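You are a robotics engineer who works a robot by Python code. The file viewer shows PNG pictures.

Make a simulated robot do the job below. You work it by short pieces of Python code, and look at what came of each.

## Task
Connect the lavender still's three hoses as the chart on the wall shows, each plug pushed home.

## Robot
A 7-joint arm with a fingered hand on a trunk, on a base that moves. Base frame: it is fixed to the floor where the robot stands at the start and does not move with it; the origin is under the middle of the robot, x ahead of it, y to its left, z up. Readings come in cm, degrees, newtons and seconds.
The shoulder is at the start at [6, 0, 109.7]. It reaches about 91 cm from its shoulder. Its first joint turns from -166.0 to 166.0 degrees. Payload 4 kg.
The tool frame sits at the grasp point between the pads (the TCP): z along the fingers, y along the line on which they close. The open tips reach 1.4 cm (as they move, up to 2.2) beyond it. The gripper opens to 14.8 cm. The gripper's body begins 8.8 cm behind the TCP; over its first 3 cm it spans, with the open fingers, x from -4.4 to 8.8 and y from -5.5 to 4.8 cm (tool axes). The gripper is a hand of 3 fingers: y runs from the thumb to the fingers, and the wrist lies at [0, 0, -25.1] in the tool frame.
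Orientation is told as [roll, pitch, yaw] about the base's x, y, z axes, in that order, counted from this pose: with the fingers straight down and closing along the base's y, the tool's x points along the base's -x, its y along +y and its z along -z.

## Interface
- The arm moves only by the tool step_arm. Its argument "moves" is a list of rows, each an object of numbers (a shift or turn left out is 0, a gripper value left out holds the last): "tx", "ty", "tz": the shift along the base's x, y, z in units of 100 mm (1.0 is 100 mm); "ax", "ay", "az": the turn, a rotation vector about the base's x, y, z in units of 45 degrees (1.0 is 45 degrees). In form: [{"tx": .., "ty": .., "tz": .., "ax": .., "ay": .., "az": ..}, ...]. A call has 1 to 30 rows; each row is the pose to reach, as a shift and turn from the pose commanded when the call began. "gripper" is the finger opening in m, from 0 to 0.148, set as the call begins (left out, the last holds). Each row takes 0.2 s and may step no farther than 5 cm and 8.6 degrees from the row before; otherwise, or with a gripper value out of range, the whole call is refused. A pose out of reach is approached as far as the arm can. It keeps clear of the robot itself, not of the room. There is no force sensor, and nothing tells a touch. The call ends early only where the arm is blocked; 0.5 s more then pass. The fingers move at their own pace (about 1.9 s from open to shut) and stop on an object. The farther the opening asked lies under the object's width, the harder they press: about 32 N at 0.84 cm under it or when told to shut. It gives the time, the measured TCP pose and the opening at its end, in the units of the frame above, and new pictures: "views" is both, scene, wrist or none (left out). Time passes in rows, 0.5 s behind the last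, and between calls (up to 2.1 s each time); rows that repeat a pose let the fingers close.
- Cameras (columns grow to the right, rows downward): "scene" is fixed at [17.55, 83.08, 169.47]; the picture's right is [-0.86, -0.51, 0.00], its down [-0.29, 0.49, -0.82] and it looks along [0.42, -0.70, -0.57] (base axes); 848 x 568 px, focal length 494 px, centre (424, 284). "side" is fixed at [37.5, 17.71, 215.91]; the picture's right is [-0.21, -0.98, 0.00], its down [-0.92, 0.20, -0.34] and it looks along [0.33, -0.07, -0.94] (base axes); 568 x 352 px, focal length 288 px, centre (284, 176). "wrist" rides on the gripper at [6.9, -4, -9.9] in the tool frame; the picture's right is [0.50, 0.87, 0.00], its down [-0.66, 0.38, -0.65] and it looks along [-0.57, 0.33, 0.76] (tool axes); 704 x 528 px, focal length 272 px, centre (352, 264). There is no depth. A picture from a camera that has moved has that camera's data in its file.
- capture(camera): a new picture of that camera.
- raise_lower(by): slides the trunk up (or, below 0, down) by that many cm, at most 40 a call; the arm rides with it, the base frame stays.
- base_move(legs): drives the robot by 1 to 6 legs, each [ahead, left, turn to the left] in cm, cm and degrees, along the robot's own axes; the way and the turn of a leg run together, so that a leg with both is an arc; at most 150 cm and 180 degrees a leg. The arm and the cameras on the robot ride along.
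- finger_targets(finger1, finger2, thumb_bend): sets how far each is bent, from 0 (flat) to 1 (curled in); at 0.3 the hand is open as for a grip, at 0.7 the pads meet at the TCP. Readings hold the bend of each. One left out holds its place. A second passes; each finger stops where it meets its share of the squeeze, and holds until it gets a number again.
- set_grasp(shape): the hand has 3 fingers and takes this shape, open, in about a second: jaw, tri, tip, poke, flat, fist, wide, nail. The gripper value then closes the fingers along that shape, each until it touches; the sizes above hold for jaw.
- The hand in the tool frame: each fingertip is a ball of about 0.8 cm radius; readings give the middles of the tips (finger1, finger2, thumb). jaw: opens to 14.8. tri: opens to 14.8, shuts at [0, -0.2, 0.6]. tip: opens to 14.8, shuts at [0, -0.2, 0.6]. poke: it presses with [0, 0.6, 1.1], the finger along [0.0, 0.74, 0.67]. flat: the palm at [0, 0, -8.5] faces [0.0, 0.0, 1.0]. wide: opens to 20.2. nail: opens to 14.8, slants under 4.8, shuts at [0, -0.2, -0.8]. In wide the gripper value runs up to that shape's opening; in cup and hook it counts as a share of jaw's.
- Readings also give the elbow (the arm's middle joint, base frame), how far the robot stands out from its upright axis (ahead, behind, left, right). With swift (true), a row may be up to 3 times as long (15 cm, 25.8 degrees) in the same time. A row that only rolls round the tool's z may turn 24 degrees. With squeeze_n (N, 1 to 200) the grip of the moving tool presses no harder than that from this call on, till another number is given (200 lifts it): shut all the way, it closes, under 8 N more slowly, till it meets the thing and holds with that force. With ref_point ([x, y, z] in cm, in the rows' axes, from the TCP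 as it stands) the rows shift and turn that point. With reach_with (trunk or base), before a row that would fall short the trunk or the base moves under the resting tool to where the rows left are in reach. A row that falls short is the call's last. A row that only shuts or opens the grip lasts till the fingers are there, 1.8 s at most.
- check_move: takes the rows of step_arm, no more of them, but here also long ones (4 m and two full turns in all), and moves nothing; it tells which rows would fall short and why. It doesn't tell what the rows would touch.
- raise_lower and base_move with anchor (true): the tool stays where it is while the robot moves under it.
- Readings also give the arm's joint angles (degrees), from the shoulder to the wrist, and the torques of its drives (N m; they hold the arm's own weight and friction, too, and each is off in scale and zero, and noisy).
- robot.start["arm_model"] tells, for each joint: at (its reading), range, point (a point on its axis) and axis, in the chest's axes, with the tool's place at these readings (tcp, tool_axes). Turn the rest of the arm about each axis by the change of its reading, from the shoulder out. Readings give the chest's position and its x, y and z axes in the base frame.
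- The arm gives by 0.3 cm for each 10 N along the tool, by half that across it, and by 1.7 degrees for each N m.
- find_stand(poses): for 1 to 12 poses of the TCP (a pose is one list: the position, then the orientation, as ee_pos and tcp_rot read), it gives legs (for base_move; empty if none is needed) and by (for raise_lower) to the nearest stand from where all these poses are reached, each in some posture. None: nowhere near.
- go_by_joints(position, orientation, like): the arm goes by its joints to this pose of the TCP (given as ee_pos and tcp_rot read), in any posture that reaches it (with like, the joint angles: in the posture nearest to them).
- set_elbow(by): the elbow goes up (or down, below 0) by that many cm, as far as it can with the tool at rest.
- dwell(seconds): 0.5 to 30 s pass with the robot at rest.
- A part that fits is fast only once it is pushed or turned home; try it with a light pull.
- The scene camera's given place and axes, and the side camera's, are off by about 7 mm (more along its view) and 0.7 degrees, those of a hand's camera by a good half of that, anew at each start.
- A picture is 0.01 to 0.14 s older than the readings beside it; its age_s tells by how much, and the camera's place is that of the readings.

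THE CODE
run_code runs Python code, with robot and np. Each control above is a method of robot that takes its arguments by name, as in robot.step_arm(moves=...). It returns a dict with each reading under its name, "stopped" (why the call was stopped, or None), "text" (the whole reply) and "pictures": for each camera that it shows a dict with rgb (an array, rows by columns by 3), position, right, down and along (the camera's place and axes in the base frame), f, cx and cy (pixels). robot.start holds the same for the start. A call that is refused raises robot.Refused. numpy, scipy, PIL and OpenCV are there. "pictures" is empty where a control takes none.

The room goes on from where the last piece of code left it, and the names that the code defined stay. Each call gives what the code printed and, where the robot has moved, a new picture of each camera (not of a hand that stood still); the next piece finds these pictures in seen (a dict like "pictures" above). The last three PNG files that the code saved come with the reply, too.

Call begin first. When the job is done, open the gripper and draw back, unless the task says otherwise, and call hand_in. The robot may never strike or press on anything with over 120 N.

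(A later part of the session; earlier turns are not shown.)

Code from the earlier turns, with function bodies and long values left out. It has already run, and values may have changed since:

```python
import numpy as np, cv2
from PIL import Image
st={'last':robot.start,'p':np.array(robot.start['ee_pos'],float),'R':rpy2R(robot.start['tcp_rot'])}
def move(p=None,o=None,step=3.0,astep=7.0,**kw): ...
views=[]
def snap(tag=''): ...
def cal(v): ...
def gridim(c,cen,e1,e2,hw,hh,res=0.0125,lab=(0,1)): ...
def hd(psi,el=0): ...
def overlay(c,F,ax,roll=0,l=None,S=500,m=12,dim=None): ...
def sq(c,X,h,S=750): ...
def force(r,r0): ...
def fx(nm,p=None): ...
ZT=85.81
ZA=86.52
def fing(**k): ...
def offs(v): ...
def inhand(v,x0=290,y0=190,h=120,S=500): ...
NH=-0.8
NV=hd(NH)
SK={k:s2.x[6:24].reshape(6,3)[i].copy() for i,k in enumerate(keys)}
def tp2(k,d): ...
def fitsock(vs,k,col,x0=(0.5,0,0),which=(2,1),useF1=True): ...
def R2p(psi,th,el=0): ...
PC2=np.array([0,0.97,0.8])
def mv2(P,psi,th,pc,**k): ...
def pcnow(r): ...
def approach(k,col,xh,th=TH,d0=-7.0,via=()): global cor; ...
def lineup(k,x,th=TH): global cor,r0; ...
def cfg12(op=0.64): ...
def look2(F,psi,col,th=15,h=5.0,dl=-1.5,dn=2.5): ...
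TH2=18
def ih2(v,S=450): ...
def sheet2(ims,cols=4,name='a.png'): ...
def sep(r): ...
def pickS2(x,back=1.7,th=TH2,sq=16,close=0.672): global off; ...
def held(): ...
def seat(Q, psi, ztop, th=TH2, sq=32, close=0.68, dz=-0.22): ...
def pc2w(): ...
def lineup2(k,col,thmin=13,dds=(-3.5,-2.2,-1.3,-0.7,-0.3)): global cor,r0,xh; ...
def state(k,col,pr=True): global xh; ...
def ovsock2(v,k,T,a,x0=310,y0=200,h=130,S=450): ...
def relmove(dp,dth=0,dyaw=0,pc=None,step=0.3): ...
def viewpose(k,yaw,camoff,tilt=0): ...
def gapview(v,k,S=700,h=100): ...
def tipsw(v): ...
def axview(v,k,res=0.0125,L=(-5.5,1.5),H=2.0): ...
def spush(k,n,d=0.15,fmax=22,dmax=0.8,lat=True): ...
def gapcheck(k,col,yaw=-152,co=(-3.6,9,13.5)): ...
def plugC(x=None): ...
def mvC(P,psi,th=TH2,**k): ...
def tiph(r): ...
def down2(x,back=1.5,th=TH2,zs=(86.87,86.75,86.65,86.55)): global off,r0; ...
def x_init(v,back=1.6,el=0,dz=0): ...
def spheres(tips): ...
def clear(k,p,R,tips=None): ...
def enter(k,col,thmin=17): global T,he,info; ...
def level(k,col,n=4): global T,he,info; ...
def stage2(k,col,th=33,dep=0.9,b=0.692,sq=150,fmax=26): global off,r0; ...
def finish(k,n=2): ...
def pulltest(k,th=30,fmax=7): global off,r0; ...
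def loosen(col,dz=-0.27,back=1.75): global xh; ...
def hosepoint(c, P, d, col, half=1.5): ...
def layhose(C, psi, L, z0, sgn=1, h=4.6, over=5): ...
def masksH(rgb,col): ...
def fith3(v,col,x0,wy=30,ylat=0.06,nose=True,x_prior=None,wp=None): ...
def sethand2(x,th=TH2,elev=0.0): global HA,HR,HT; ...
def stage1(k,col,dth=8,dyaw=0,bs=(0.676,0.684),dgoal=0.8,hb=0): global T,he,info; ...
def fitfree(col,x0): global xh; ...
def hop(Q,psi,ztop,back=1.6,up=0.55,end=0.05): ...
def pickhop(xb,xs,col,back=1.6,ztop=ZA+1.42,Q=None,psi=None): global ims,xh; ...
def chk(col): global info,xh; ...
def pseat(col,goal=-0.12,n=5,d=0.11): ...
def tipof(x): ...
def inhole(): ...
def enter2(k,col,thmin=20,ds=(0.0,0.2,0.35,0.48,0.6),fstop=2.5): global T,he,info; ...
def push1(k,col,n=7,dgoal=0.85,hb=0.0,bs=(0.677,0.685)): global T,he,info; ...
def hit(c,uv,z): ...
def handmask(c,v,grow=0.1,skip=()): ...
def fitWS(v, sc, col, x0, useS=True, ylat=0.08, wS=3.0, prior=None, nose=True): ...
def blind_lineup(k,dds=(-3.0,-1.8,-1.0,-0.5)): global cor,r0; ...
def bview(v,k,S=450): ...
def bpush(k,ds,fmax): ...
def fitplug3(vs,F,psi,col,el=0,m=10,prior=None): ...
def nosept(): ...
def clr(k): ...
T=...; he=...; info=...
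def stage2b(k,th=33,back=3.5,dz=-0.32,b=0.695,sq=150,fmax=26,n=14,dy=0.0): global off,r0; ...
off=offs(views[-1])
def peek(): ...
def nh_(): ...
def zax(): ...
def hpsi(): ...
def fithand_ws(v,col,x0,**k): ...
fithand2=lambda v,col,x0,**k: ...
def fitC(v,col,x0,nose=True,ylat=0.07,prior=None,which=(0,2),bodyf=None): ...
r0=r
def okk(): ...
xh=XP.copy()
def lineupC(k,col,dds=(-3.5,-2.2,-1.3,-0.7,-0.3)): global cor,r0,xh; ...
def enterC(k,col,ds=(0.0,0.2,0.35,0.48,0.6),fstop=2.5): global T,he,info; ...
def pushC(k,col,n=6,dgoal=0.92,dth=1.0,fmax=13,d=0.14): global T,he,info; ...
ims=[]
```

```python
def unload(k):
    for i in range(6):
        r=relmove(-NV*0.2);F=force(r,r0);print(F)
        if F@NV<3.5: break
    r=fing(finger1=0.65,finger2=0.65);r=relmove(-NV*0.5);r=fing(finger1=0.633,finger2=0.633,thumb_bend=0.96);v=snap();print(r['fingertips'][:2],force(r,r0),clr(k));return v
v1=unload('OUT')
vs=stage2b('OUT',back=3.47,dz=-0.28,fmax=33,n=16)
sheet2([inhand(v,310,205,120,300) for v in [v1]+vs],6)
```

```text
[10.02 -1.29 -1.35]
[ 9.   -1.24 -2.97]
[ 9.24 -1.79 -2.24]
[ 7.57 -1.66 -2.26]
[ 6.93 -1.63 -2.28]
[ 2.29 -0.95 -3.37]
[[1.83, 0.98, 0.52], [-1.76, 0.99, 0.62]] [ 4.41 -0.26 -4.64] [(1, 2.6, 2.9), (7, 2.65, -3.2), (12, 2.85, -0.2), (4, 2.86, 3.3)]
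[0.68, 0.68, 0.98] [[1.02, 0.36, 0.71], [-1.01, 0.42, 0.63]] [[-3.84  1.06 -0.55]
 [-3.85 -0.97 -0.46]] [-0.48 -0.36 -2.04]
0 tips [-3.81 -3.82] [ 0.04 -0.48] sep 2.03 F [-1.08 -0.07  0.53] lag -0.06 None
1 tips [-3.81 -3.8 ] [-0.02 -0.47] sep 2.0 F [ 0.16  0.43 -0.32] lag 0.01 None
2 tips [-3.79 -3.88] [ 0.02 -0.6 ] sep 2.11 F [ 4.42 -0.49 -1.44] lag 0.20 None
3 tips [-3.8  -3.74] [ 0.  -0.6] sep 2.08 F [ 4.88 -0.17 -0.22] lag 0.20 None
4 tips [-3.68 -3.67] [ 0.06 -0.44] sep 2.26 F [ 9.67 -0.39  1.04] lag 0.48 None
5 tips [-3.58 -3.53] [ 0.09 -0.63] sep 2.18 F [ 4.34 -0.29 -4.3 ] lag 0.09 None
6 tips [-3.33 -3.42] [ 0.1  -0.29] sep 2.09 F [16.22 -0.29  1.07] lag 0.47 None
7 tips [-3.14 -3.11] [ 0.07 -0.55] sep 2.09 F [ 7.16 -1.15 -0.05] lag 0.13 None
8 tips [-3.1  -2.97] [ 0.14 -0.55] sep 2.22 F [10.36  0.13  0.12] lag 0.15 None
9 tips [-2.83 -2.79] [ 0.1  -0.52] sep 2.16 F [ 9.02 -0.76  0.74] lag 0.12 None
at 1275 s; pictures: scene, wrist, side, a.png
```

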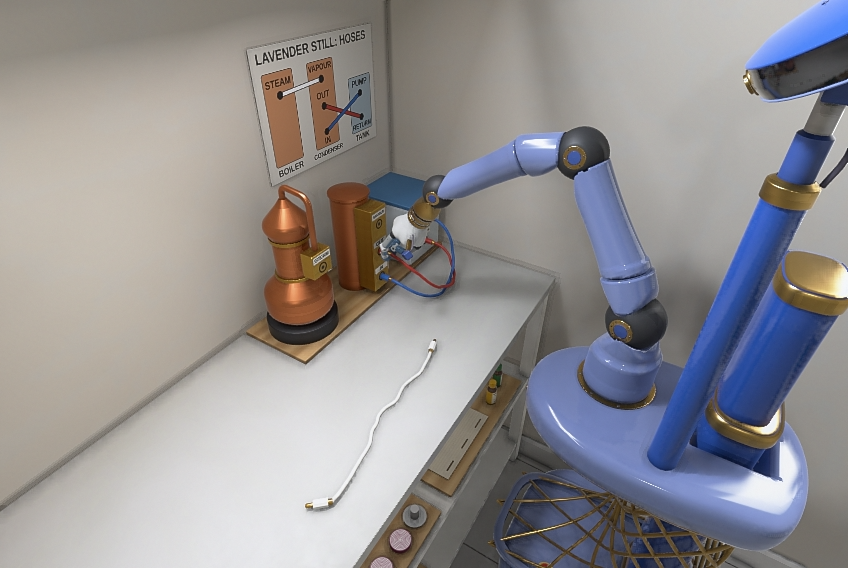

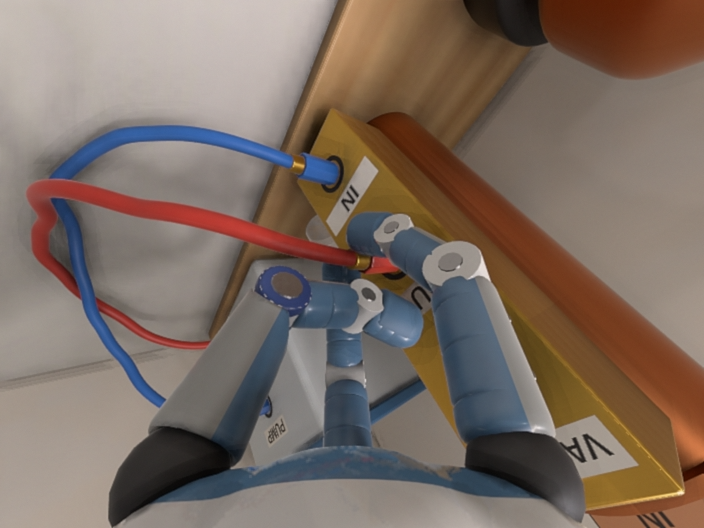

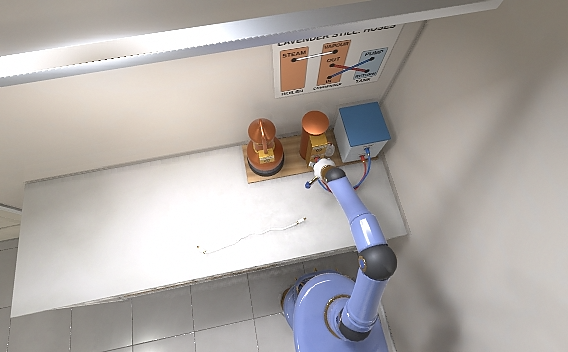

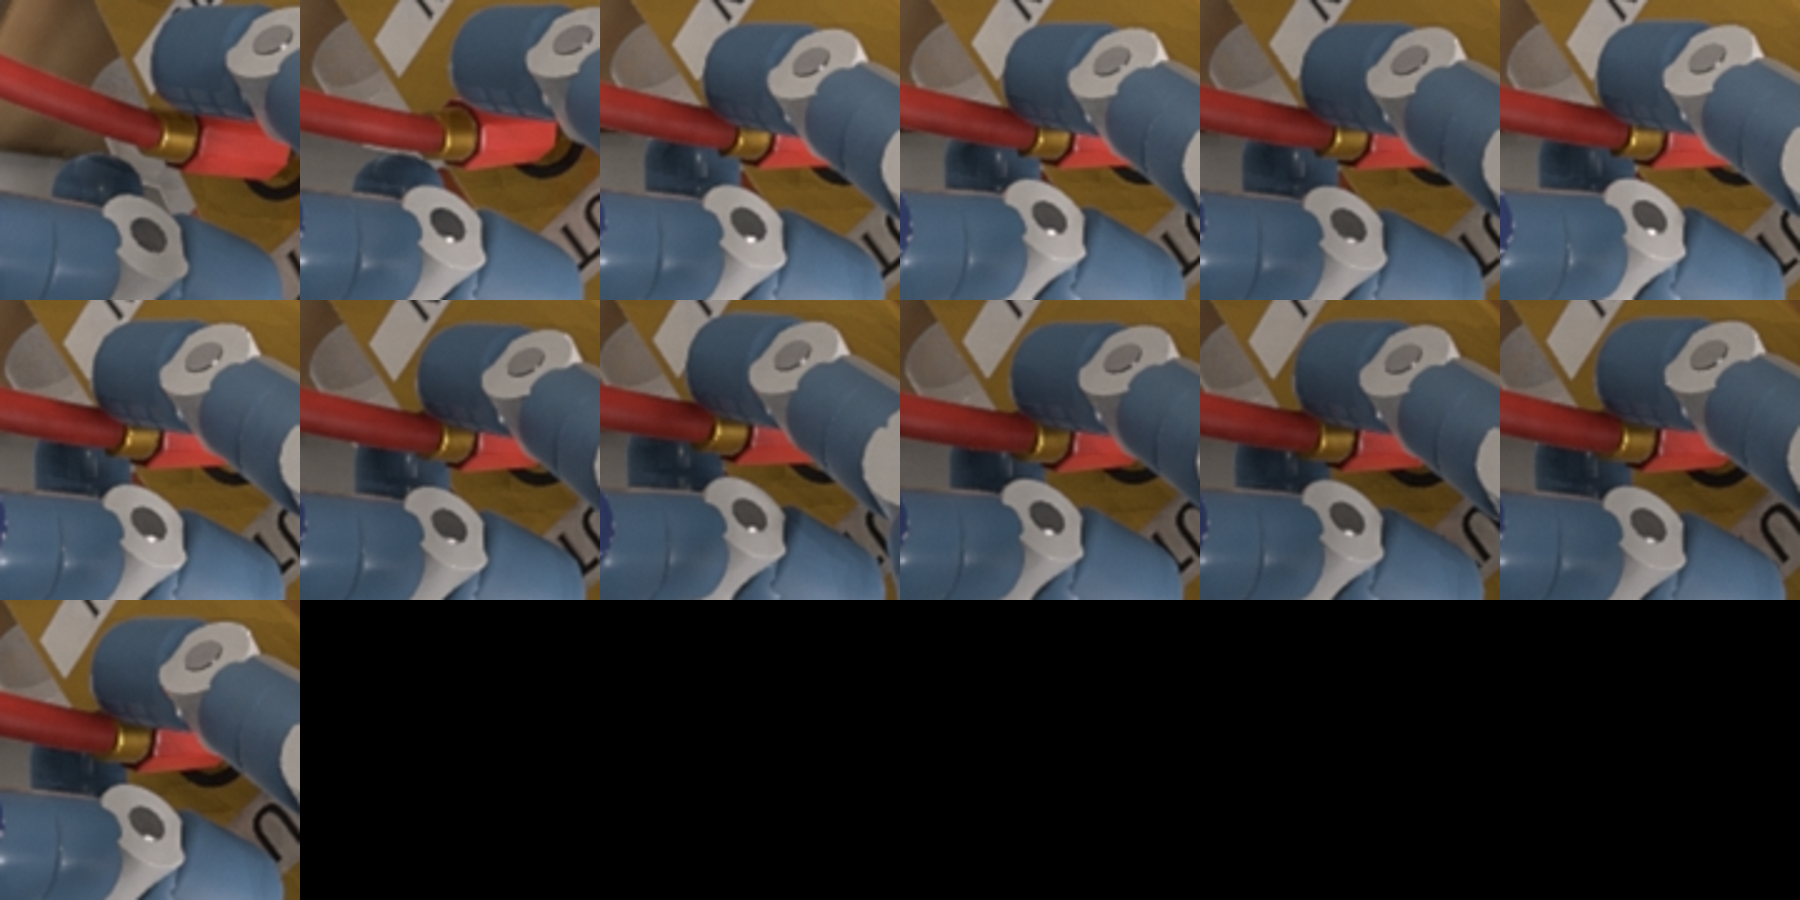

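```python
def finish2(k,n=5,fgoal=21):
    vs=[]
    for i in range(n):
        r=move(st['p']+NV*0.13,step=0.3);F=force(r,r0);v=snap();vs.append(v);tw=(tipsw(v)-SK[k]);lag=(st['p']+off-cal(v)['tp'])@NV
        print(i,'tips',tw[:,0],tw.mean(0)[1:],'sep',sep(r),'F',F,'lag %.2f'%lag,r['stopped'],clr(k)[:1])
        if np.linalg.norm(F)>fgoal or tw[:,0].max()>-2.45 or sep(r)>2.5: break
    for i in range(7):
        r=move(st['p']-NV*0.22,step=0.3);F=force(r,r0)
        if F@NV<5: break
    print(i,F);r=fing(finger1=0.633,finger2=0.633);vs.append(snap());return vs
vs=finish2('OUT')
Image.fromarray(np.vstack([np.hstack([axview(v1,'OUT'),axview(vs[0],'OUT')]),np.hstack([axview(vs[-2],'OUT'),axview(vs[-1],'OUT')])])).save('a.png')
```

```text
0 tips [-3.02 -3.02] [ 0.13 -0.57] sep 2.18 F [11.59  1.56  0.37] lag 0.36 None [(7, 1.85, -2.3)]
1 tips [-2.87 -2.89] [ 0.03 -0.58] sep 2.1 F [13.26 -1.16  0.65] lag 0.31 None [(7, 1.68, -2.3)]
2 tips [-2.85 -2.87] [ 0.03 -0.55] sep 2.08 F [22.07 -1.47 -0.14] lag 0.65 None [(7, 1.73, -2.3)]
6 [3.35 2.33 4.4 ]
at 1284 s; pictures: scene, wrist, side, a.png
```

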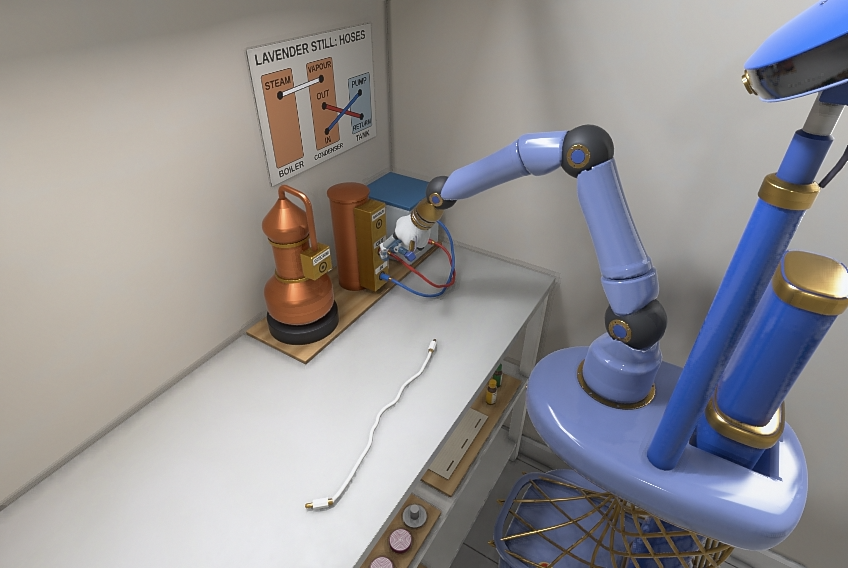

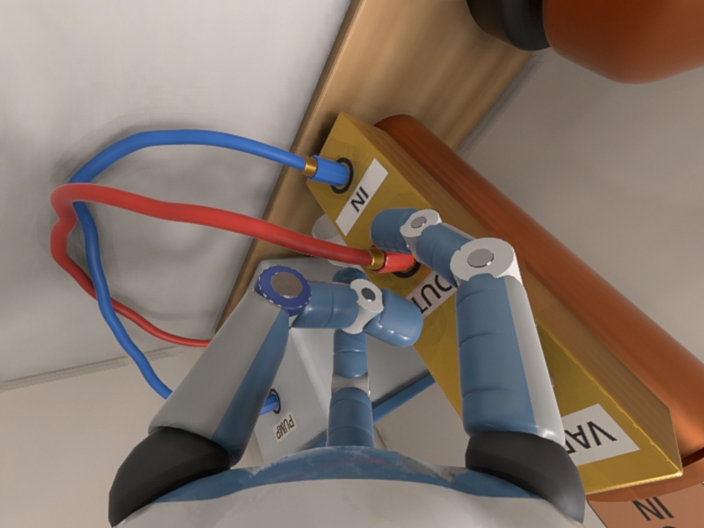

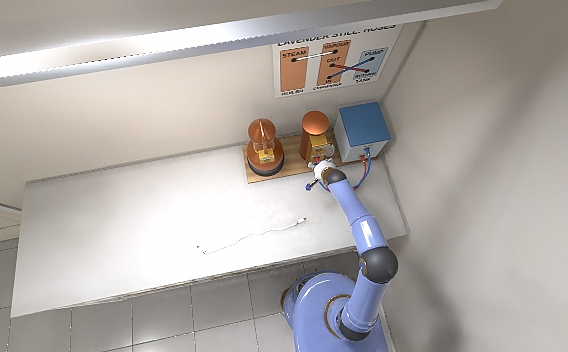

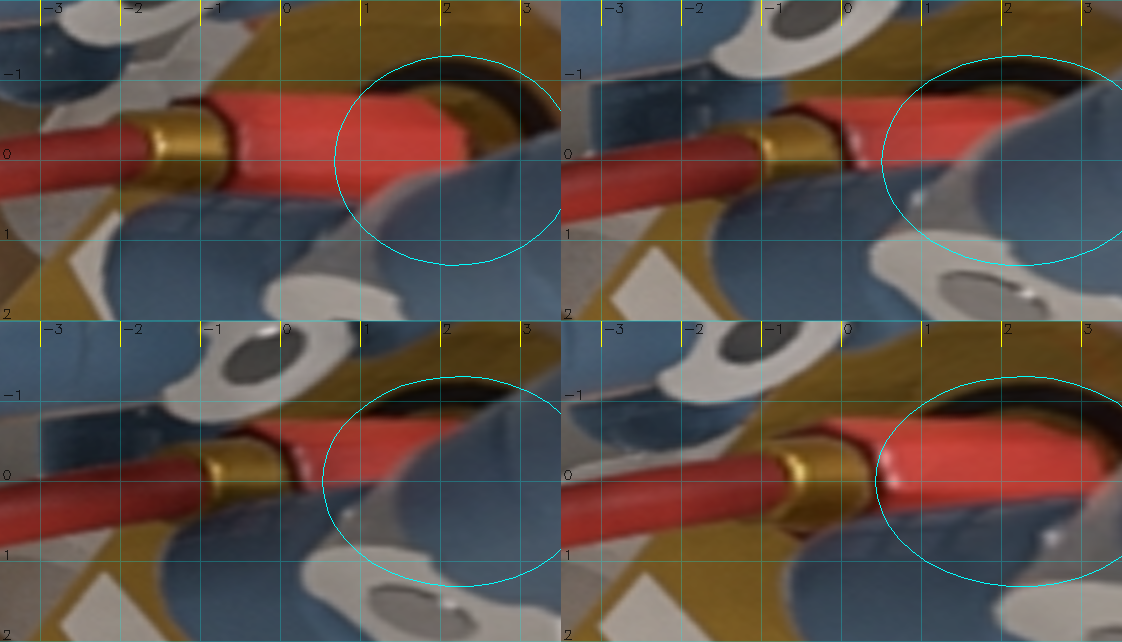

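```python
r=move(st['p']-NV*0.8+[0,0,0.9],step=0.5);r=move(st['p']-NV*2+[0,0,3],step=1)
v2,im=gapcheck('OUT','red')
print(fitsock([v2],'OUT','red',x0=(1.3,0,0)))
Image.fromarray(np.hstack([im,cv2.resize(axview(v2,'OUT'),(980,560))])).save('b.png')
```

```text
(array([ 1.62, -2.47,  1.96,  0.02,  0.01]), 330.5413326765263, array([0.02, 1.22, 1.75, 0.02, 0.02]))
at 1290 s; pictures: scene, wrist, side, a.png, b.png
```

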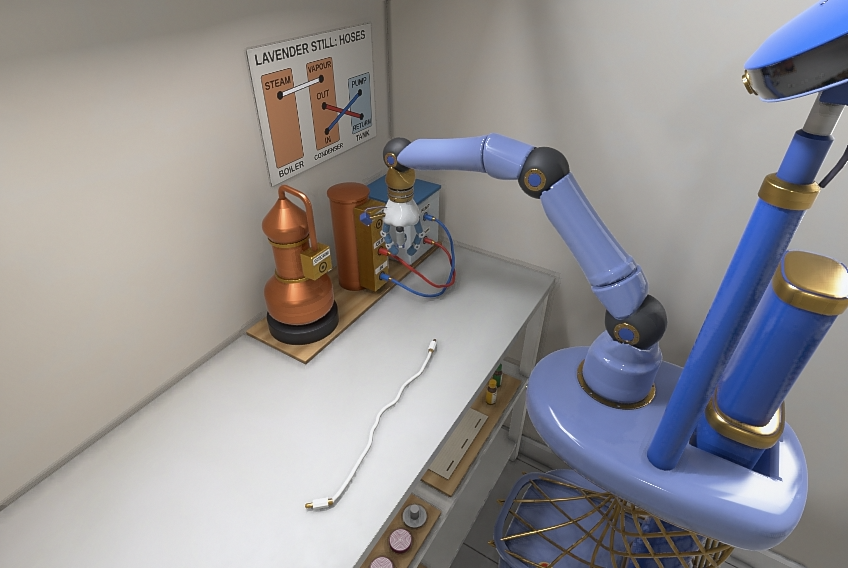

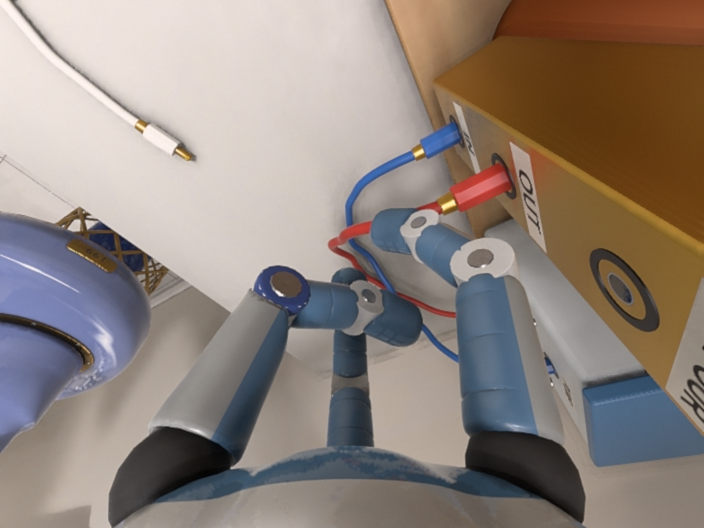

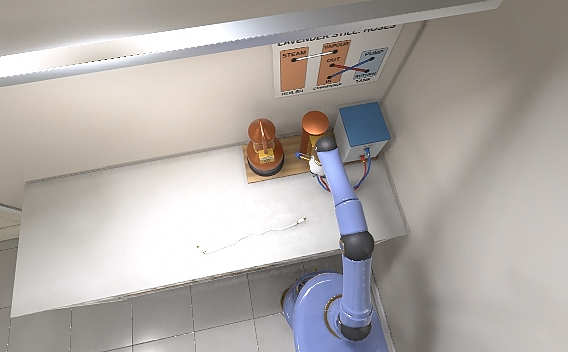

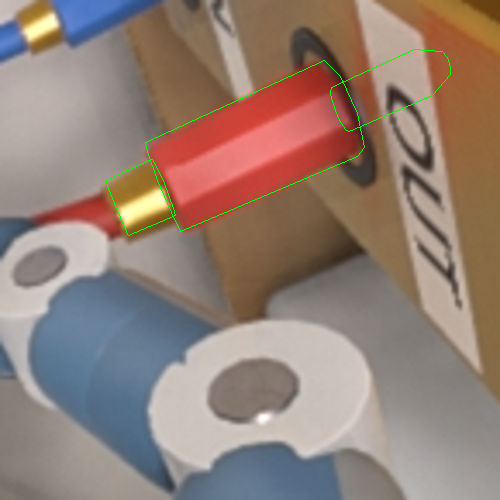

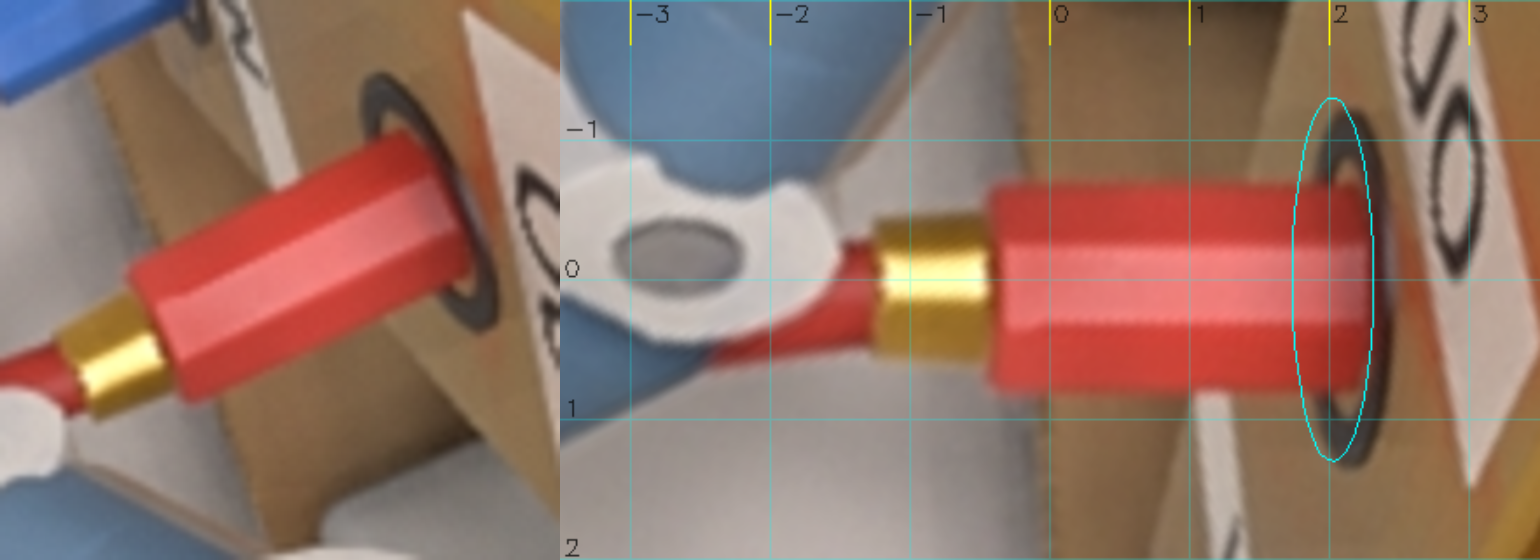

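```python
r=move(st['p']-NV*4+[0,3,2],step=2)
r=move([68,8,102],R2p(0,10),step=3)
r=mv2((77,5,93),0,10,PC2,step=2);vb=snap();cb=cal(vb)
im=gridim(cb,np.array([83,4,ZT+1.2]),np.array([0,-1.,0]),np.array([-1.,0,0]),7,4,0.0125)
Image.fromarray(np.ascontiguousarray(im)).save('b.png')
r=move(st['p']+[-6,0,2],step=2)
xw,v=look2((60.3,4,ZA),-75,'white',h=5.0)
c=cal(v);Image.fromarray(overlay(c,xw[:3],hd(xw[3],xw[4]),m=25,S=600)).save('a.png')
```

```text
look [ 60.24   4.04  86.52 -74.16   0.07] 23
at 1299 s; pictures: scene, wrist, side, b.png, a.png
```

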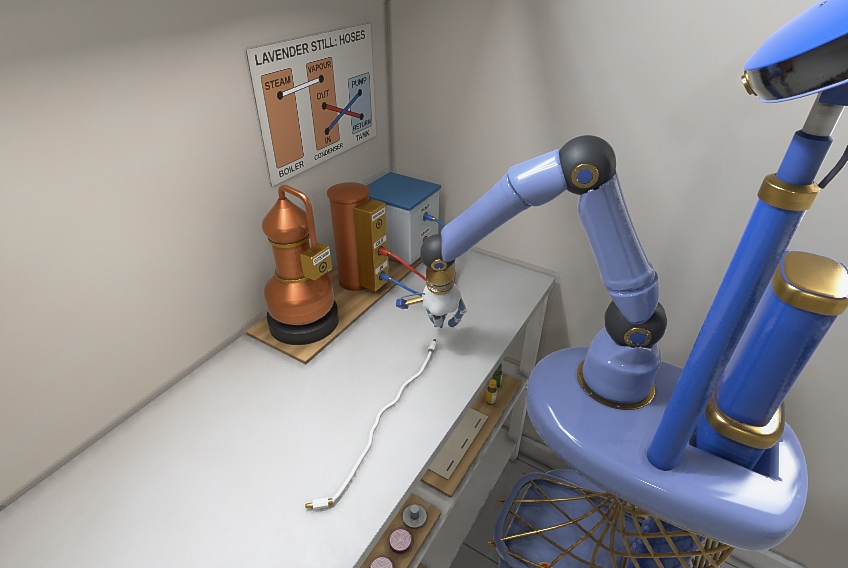

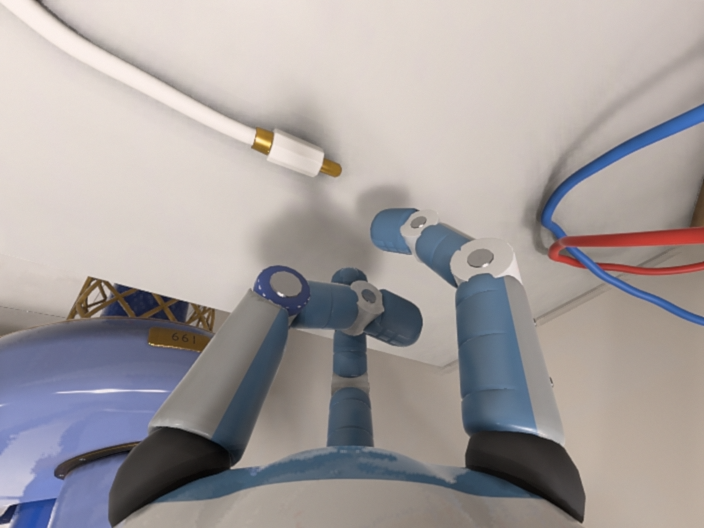

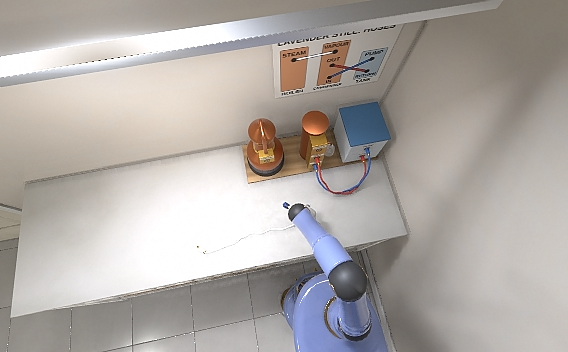

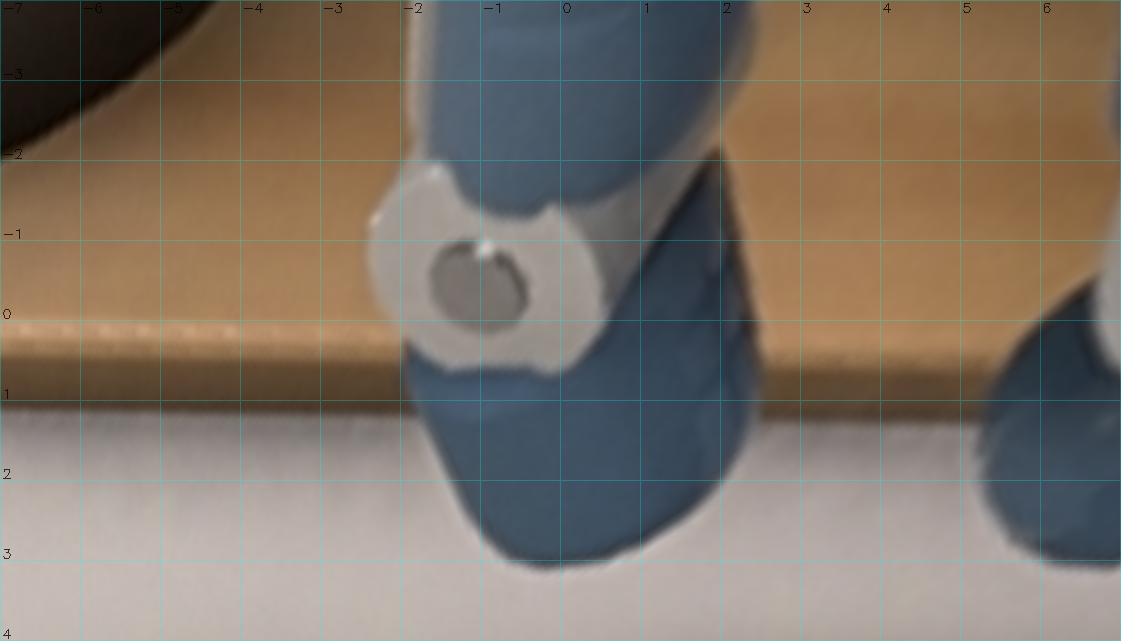

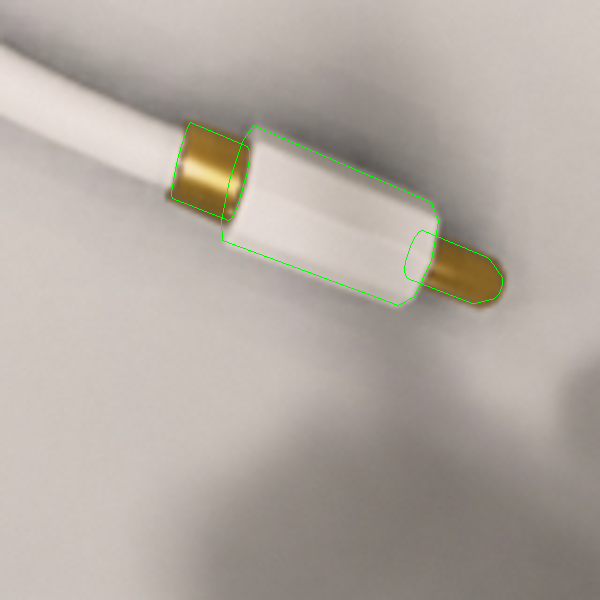

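```python
THP=15;ims=[]
def whitebody(rgb):
    f=rgb.astype(np.float32);M=f.max(-1);s=(M-f.min(-1))/(M+8)
    return np.clip((0.34-s)/0.16,0,1)*np.clip((M-55)/30,0,1)
XP=np.array([3.0,0,0.1,0,5.]);FC=dict(nose=True,which=(0,),prior=lambda x:[(x[3]-XP[3])/5*2,(x[4]-XP[4])/5*2])
r=fing(finger1=0.644,finger2=0.644,thumb_bend=0.96)
r=down2(xw,3.05,th=THP,zs=(86.97,86.88,86.8))
xh=np.array([3.1,0,-0.1,0,TH2-THP]);chk('white')
robot.step_arm(moves=[{'tx':0}],squeeze_n=24)
r=fing(finger1=0.686,finger2=0.686);print(r['bend'],r['fingertips'][:2],force(r,r0),tiph(r));xh=XP.copy();chk('white')
r=move(st['p']+[0,0,0.5],step=0.3);r=move(st['p']+[0,0,1.5],step=0.5);print(r['fingertips'][:2]);chk('white')
sheet2(ims+[sq(fx('scene'),st['p']+[0.5,-1.5,0],18,450)],2)
```

```text
86.97 [1.37 1.58] [ 0.22  0.47 -0.42]
86.88 [1.23 1.44] [-0.09  0.46  0.55]
86.8 [1.25 1.38] [-1.02  0.5  -1.96]
[ 3.37 -0.02  0.01  1.7   3.95] {'e': 8.0, 'behind': 3.42, 'tips_above': 0.53, 'lat': 0.0, 'yaw': -1.1, 'sep': 3.28, 'sd': [1.7, 1.4]}
[0.66, 0.68, 0.98] [[1.28, 0.7, 0.76], [-1.1, 0.6, 0.37]] [-2.49  0.41 -9.36] [1.23 1.57]
[3.12 0.1  0.13 0.16 5.14] {'e': 3.2, 'behind': 3.48, 'tips_above': 0.31, 'lat': -0.0, 'yaw': -5.2, 'sep': 2.41, 'sd': [2.3, 2.1]}
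[[0.39, -0.12, 0.56], [-1.02, 0.55, 0.58]]
[ 148.67   -0.12 1511.06    0.04    5.  ] {'e': 0.0, 'behind': 280.59, 'tips_above': -1486.62, 'lat': 0.0, 'yaw': 24.5, 'sep': 1.56, 'sd': [2.5, 2.5]}
at 1311 s; pictures: scene, wrist, side, a.png
```

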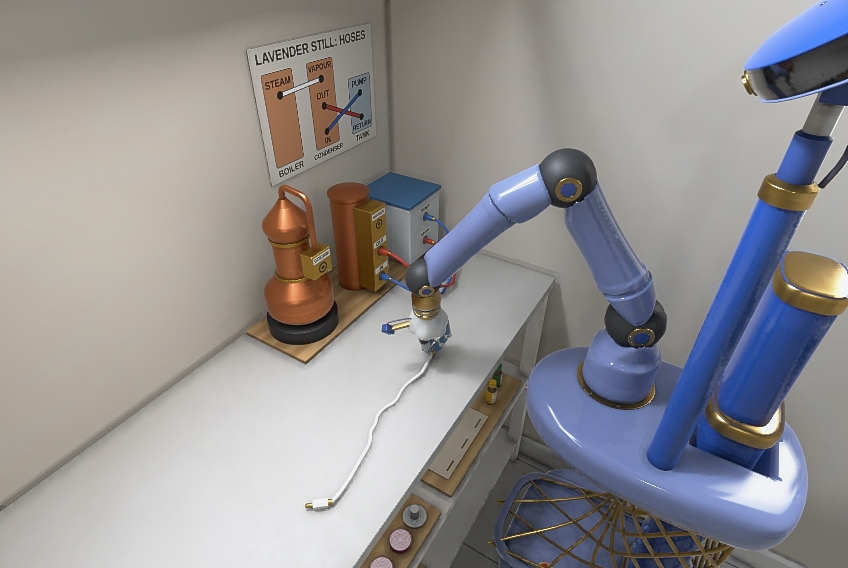

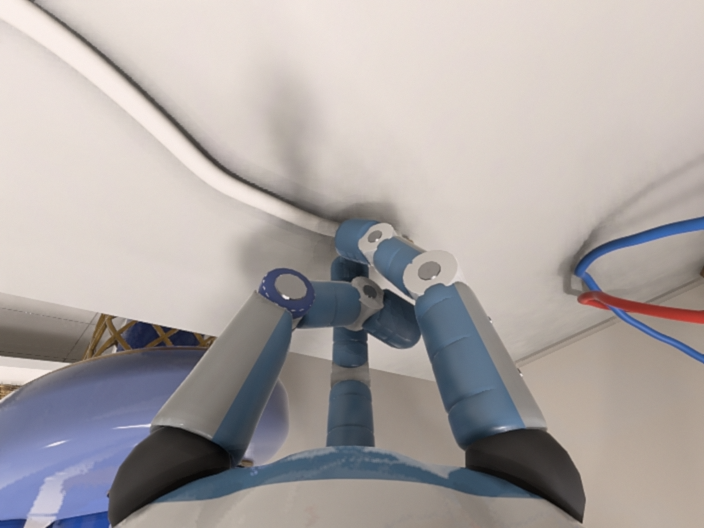

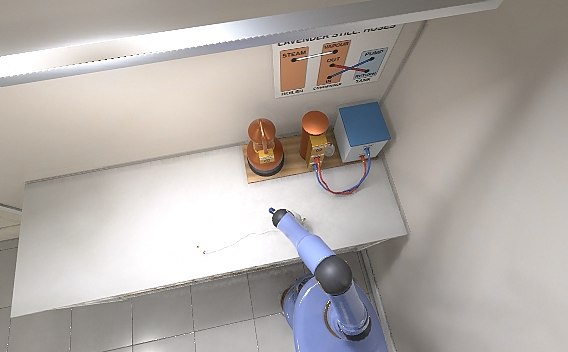

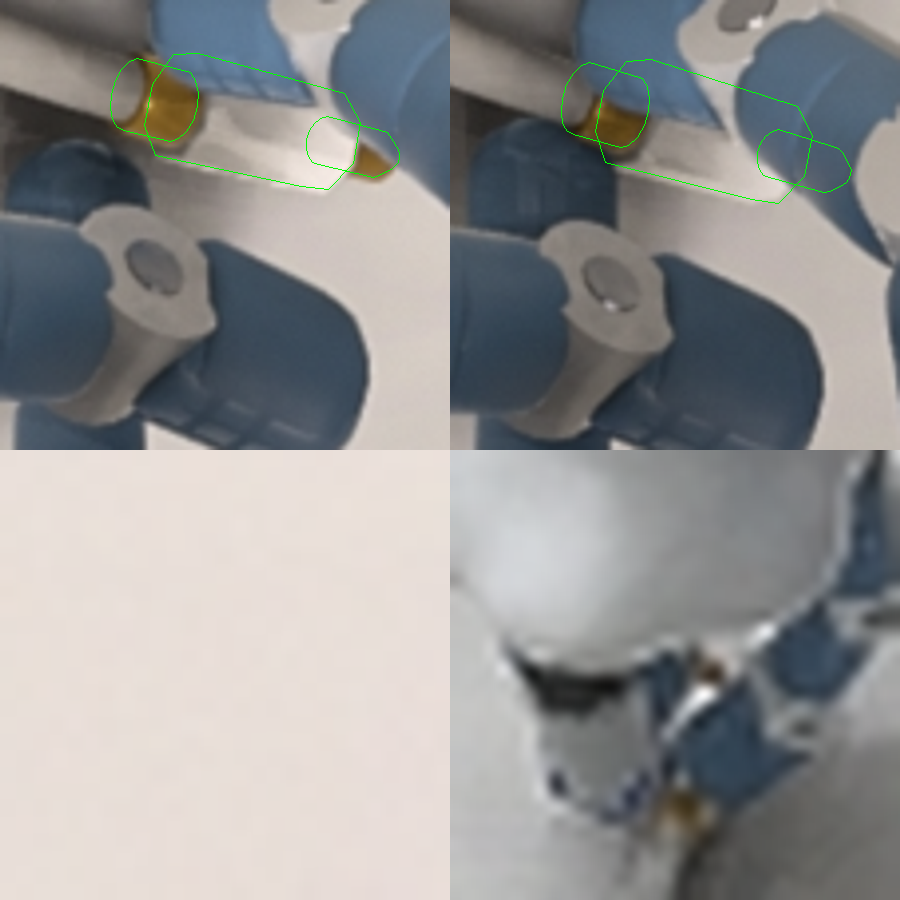

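```python
r=fing(finger1=0.644,finger2=0.644,thumb_bend=0.96)
xw,v=look2(xw[:3],xw[3],'white',h=5.0);ims=[overlay(cal(v),xw[:3],hd(xw[3],xw[4]),m=25,S=450)]
def collarpick(x,col,back=3.0,zs=(87.0,86.92),b=0.686):
    global xh
    r=down2(x,back,th=THP,zs=zs)
    xh=np.array([back+0.1,0,-0.1,0,TH2-THP]);chk(col)
    robot.step_arm(moves=[{'tx':0}],squeeze_n=24)
    r=fing(finger1=b,finger2=b);print(r['bend'],r['fingertips'][:2],force(r,r0),tiph(r));xh=XP.copy();chk(col);return r
r=collarpick(xw,'white')
sheet2(ims,3)
```

```text
look [ 60.08   4.29  86.52 -69.14   0.15] 55
87.0 [1.27 1.38] [ 0.88  0.05 -1.29]
86.92 [1.27 1.38] [ 0.89  0.19 -1.5 ]
[2.94 0.05 0.   1.75 3.99] {'e': 6.9, 'behind': 3.0, 'tips_above': 0.4, 'lat': 0.0, 'yaw': -1.3, 'sep': 3.27, 'sd': [1.4, 1.5]}
[0.67, 0.68, 0.99] [[1.23, 0.5, 0.63], [-1.03, 0.46, 0.61]] [ 1.56  0.36 -2.9 ] [1.18 1.19]
[ 2.78  0.07  0.12 -0.47  4.78] {'e': 12.1, 'behind': 3.29, 'tips_above': 0.18, 'lat': -0.0, 'yaw': -1.1, 'sep': 2.26, 'sd': [2.3, 2.1]}
at 1320 s; pictures: scene, wrist, side, a.png
```

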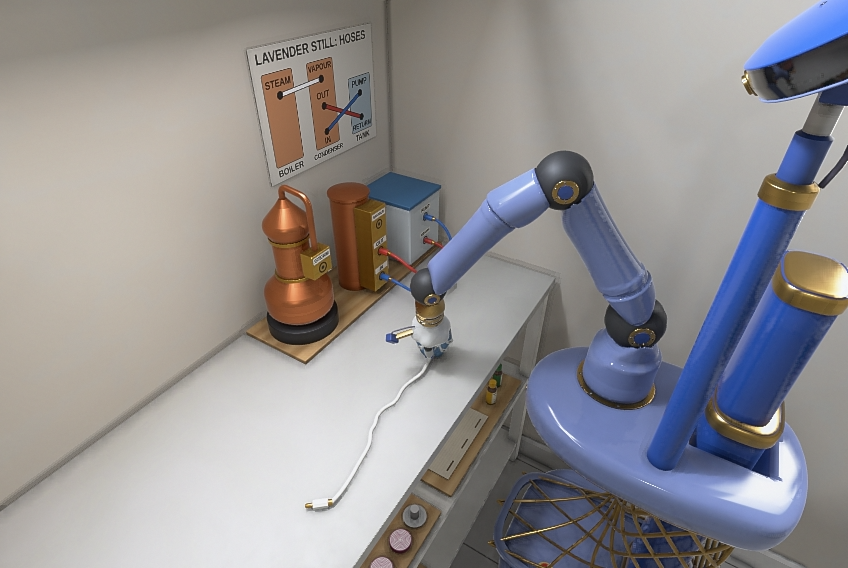

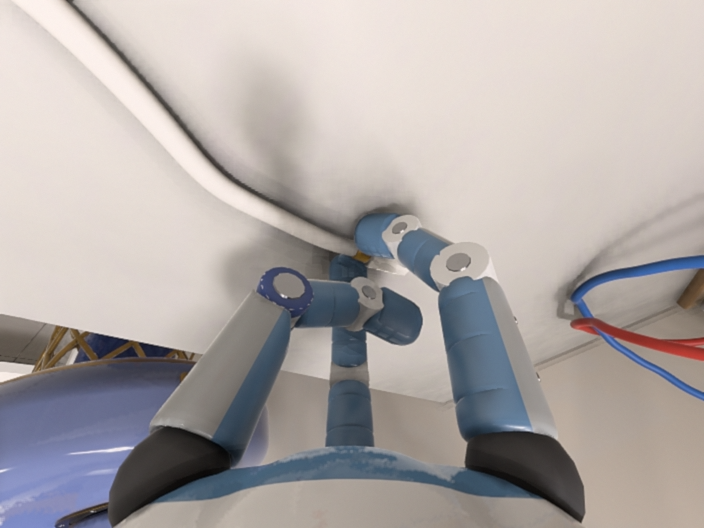

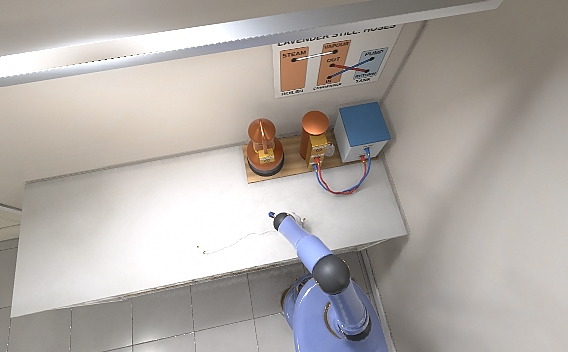

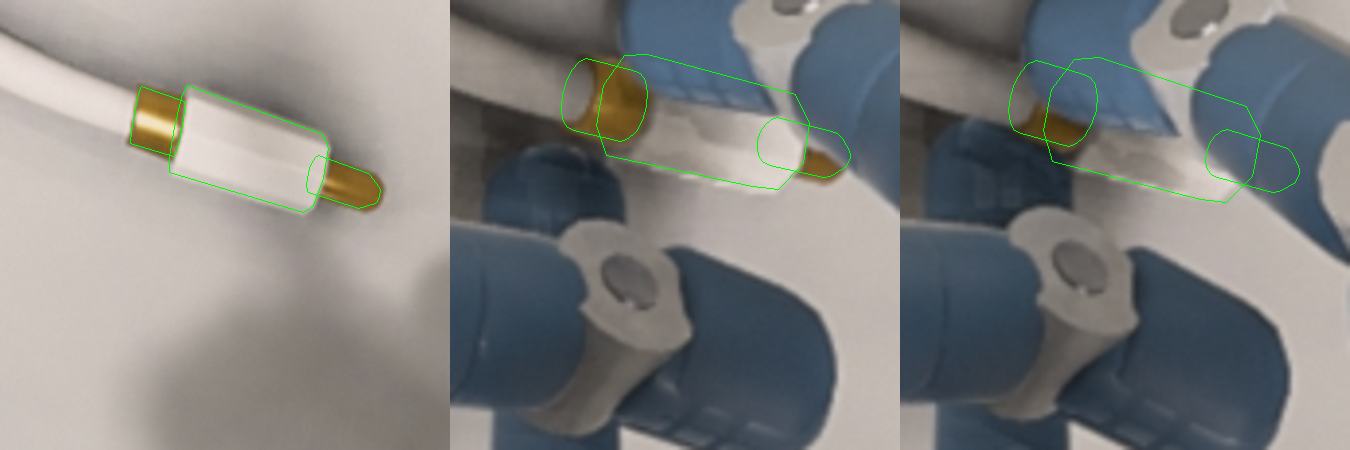

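```python
ims=[]
def okw():
    global xh
    xh=XP.copy();chk('white');return 1.95<info['sep']<2.55 and abs(info['behind']-3.35)<0.4 and abs(info['tips_above'])<0.55
r=move(st['p']+[0,0,0.5],step=0.3);ok=okw()
if ok: r=move(st['p']+[0,0,1.7],step=0.5);ok=okw()
for P,psi_ in (((65,4,89.2),-50),((72,1.5,89.2),-22),((77.5,1.5,89.2),-8),((77.5,3.8,89.2),-1)):
    if ok: r=mv2(P,psi_,THP,PC2,step=1.0,astep=4);ok=okw();print(r['fingertips'][:2])
print(ok)
sheet2(ims,3)
```

```text
[ 2.93 -0.07  0.11 -0.64  4.52] {'e': 26.2, 'behind': 3.25, 'tips_above': 0.25, 'lat': -0.01, 'yaw': -1.5, 'sep': 2.15, 'sd': [2.2, 2.1]}
[ 2.94 -0.07  0.1  -0.63  4.49] {'e': 27.7, 'behind': 3.26, 'tips_above': 0.26, 'lat': -0.01, 'yaw': -1.5, 'sep': 2.15, 'sd': [2.3, 2.2]}
[ 2.95 -0.07  0.1  -0.62  4.51] {'e': 27.6, 'behind': 3.27, 'tips_above': 0.27, 'lat': -0.01, 'yaw': -1.5, 'sep': 2.15, 'sd': [2.3, 2.1]}
[[1.05, 0.73, 0.56], [-1.1, 0.65, 0.63]]
[ 2.97 -0.05  0.05 -0.41  4.11] {'e': 30.5, 'behind': 3.29, 'tips_above': 0.29, 'lat': -0.0, 'yaw': -1.5, 'sep': 2.15, 'sd': [2.3, 2.1]}
[[1.05, 0.73, 0.56], [-1.1, 0.65, 0.63]]
[ 3.   -0.03  0.07 -0.06  4.35] {'e': 36.5, 'behind': 3.31, 'tips_above': 0.29, 'lat': -0.0, 'yaw': -1.5, 'sep': 2.15, 'sd': [2.3, 2.2]}
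[[1.05, 0.73, 0.56], [-1.1, 0.65, 0.63]]
[ 2.98 -0.03  0.08 -0.02  4.34] {'e': 36.9, 'behind': 3.3, 'tips_above': 0.28, 'lat': -0.01, 'yaw': -1.5, 'sep': 2.15, 'sd': [2.2, 2.1]}
[[1.05, 0.73, 0.56], [-1.1, 0.65, 0.63]]
True
at 1329 s; pictures: scene, wrist, side, a.png
```

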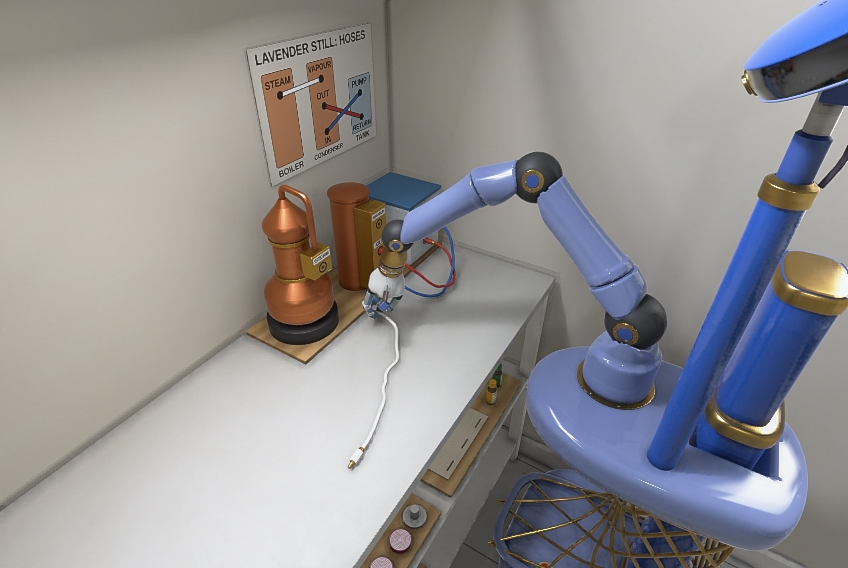

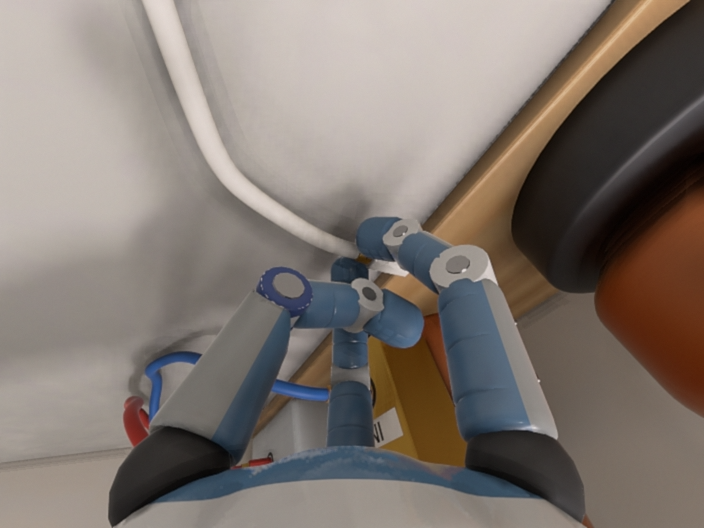

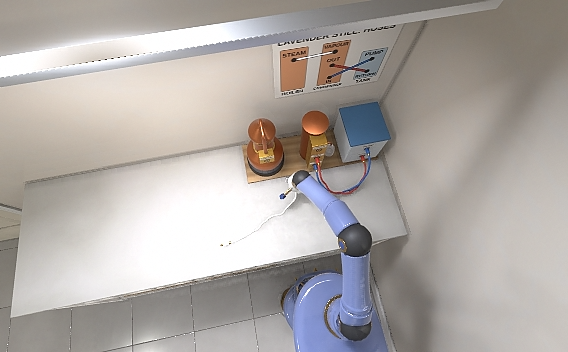

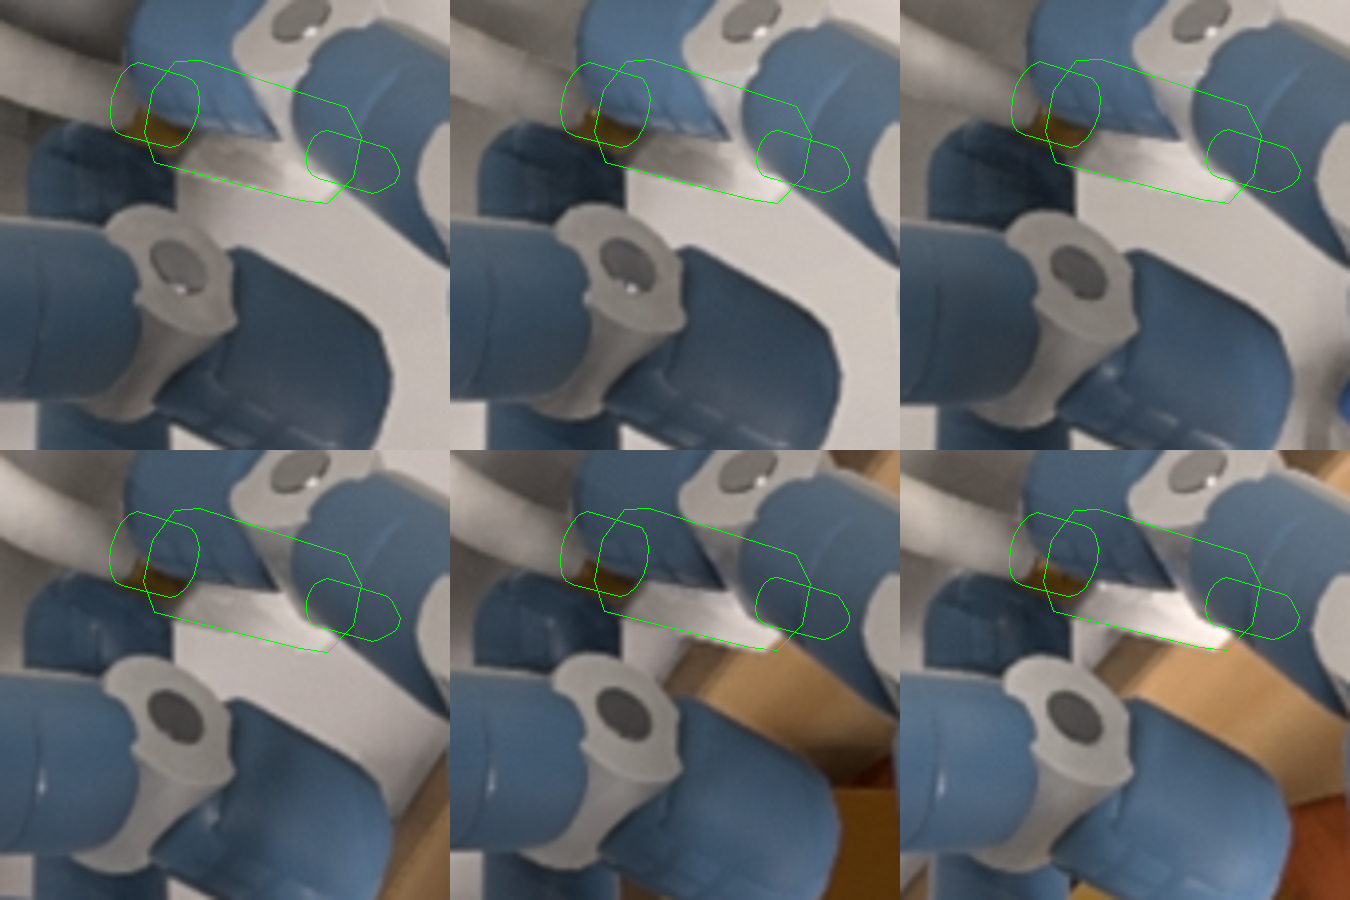

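```python
ims=[]
def boardset(y,xe,psi=-1,zc=88.17,zd=87.6):
    global off,r0
    x=xe-0.25-(xh[0]-2.65)
    r=mv2((x,y,89.0),psi,THP,PC2,step=0.8);off=offs(snap());r0=mv2((x,y,88.7),psi,THP,PC2,step=0.5)
    for z in (88.4,zc):
        r=mv2((x,y,z),psi,THP,PC2,step=0.3);print(z,tiph(r),force(r,r0))
    okw()
    r=fing(finger1=0.666,finger2=0.666);print(r['fingertips'][:2],force(r,r0));okw()
    for z in (zc-0.25,zd+0.12,zd):
        r=mv2((x,y,z),psi,THP,PC2,step=0.3);F=force(r,r0);print(z,tiph(r),F,r['fingertips'][:2])
        if np.linalg.norm(F)>5: break
    return x
FC['nose']=False
xb_=boardset(3.8,82.5)
XP=np.array([3.0,0,0.6,0,4.]);FC=dict(nose=False,which=(0,),bodyf=whitebody,prior=lambda x:[(x[3]-XP[3])/8*2,(x[4]-XP[4])/8*2]);okw()
sheet2(ims+[inhand(views[-1],320,210,130,450),sq(fx('scene'),np.array([83,3.8,88.]),18,450)],3)
```

```text
88.4 [2.85 2.77] [-0.51 -0.06  0.08]
88.17 [2.62 2.54] [-0.81 -0.42 -0.33]
[ 2.94 -0.06  0.1  -0.54  4.14] {'e': 35.4, 'behind': 3.26, 'tips_above': 0.24, 'lat': -0.0, 'yaw': -1.5, 'sep': 2.15, 'sd': [2.3, 2.1]}
[[1.32, 0.79, 0.59], [-1.42, 0.78, 0.67]] [-1.   -0.15  0.67]
[ 3.05 -0.14  0.18 -1.58  5.91] {'e': 17.0, 'behind': 3.27, 'tips_above': 0.26, 'lat': 0.0, 'yaw': 0.3, 'sep': 2.74, 'sd': [2.1, 2.0]}
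87.92 [2.38 2.46] [-1.59 -0.21  1.06] [[1.32, 0.79, 0.59], [-1.31, 0.79, 0.51]]
87.72 [2.17 2.25] [-0.78 -0.22  0.24] [[1.32, 0.79, 0.59], [-1.31, 0.79, 0.51]]
87.6 [1.99 2.07] [-0.19 -0.09 -0.02] [[1.32, 0.79, 0.59], [-1.31, 0.79, 0.51]]
[2.98 0.04 1.1  0.21 8.7 ] {'e': 191.1, 'behind': 3.33, 'tips_above': -0.41, 'lat': 0.02, 'yaw': -0.5, 'sep': 2.63, 'sd': [0.7, 0.9]}
at 1336 s; pictures: scene, wrist, side, a.png
```

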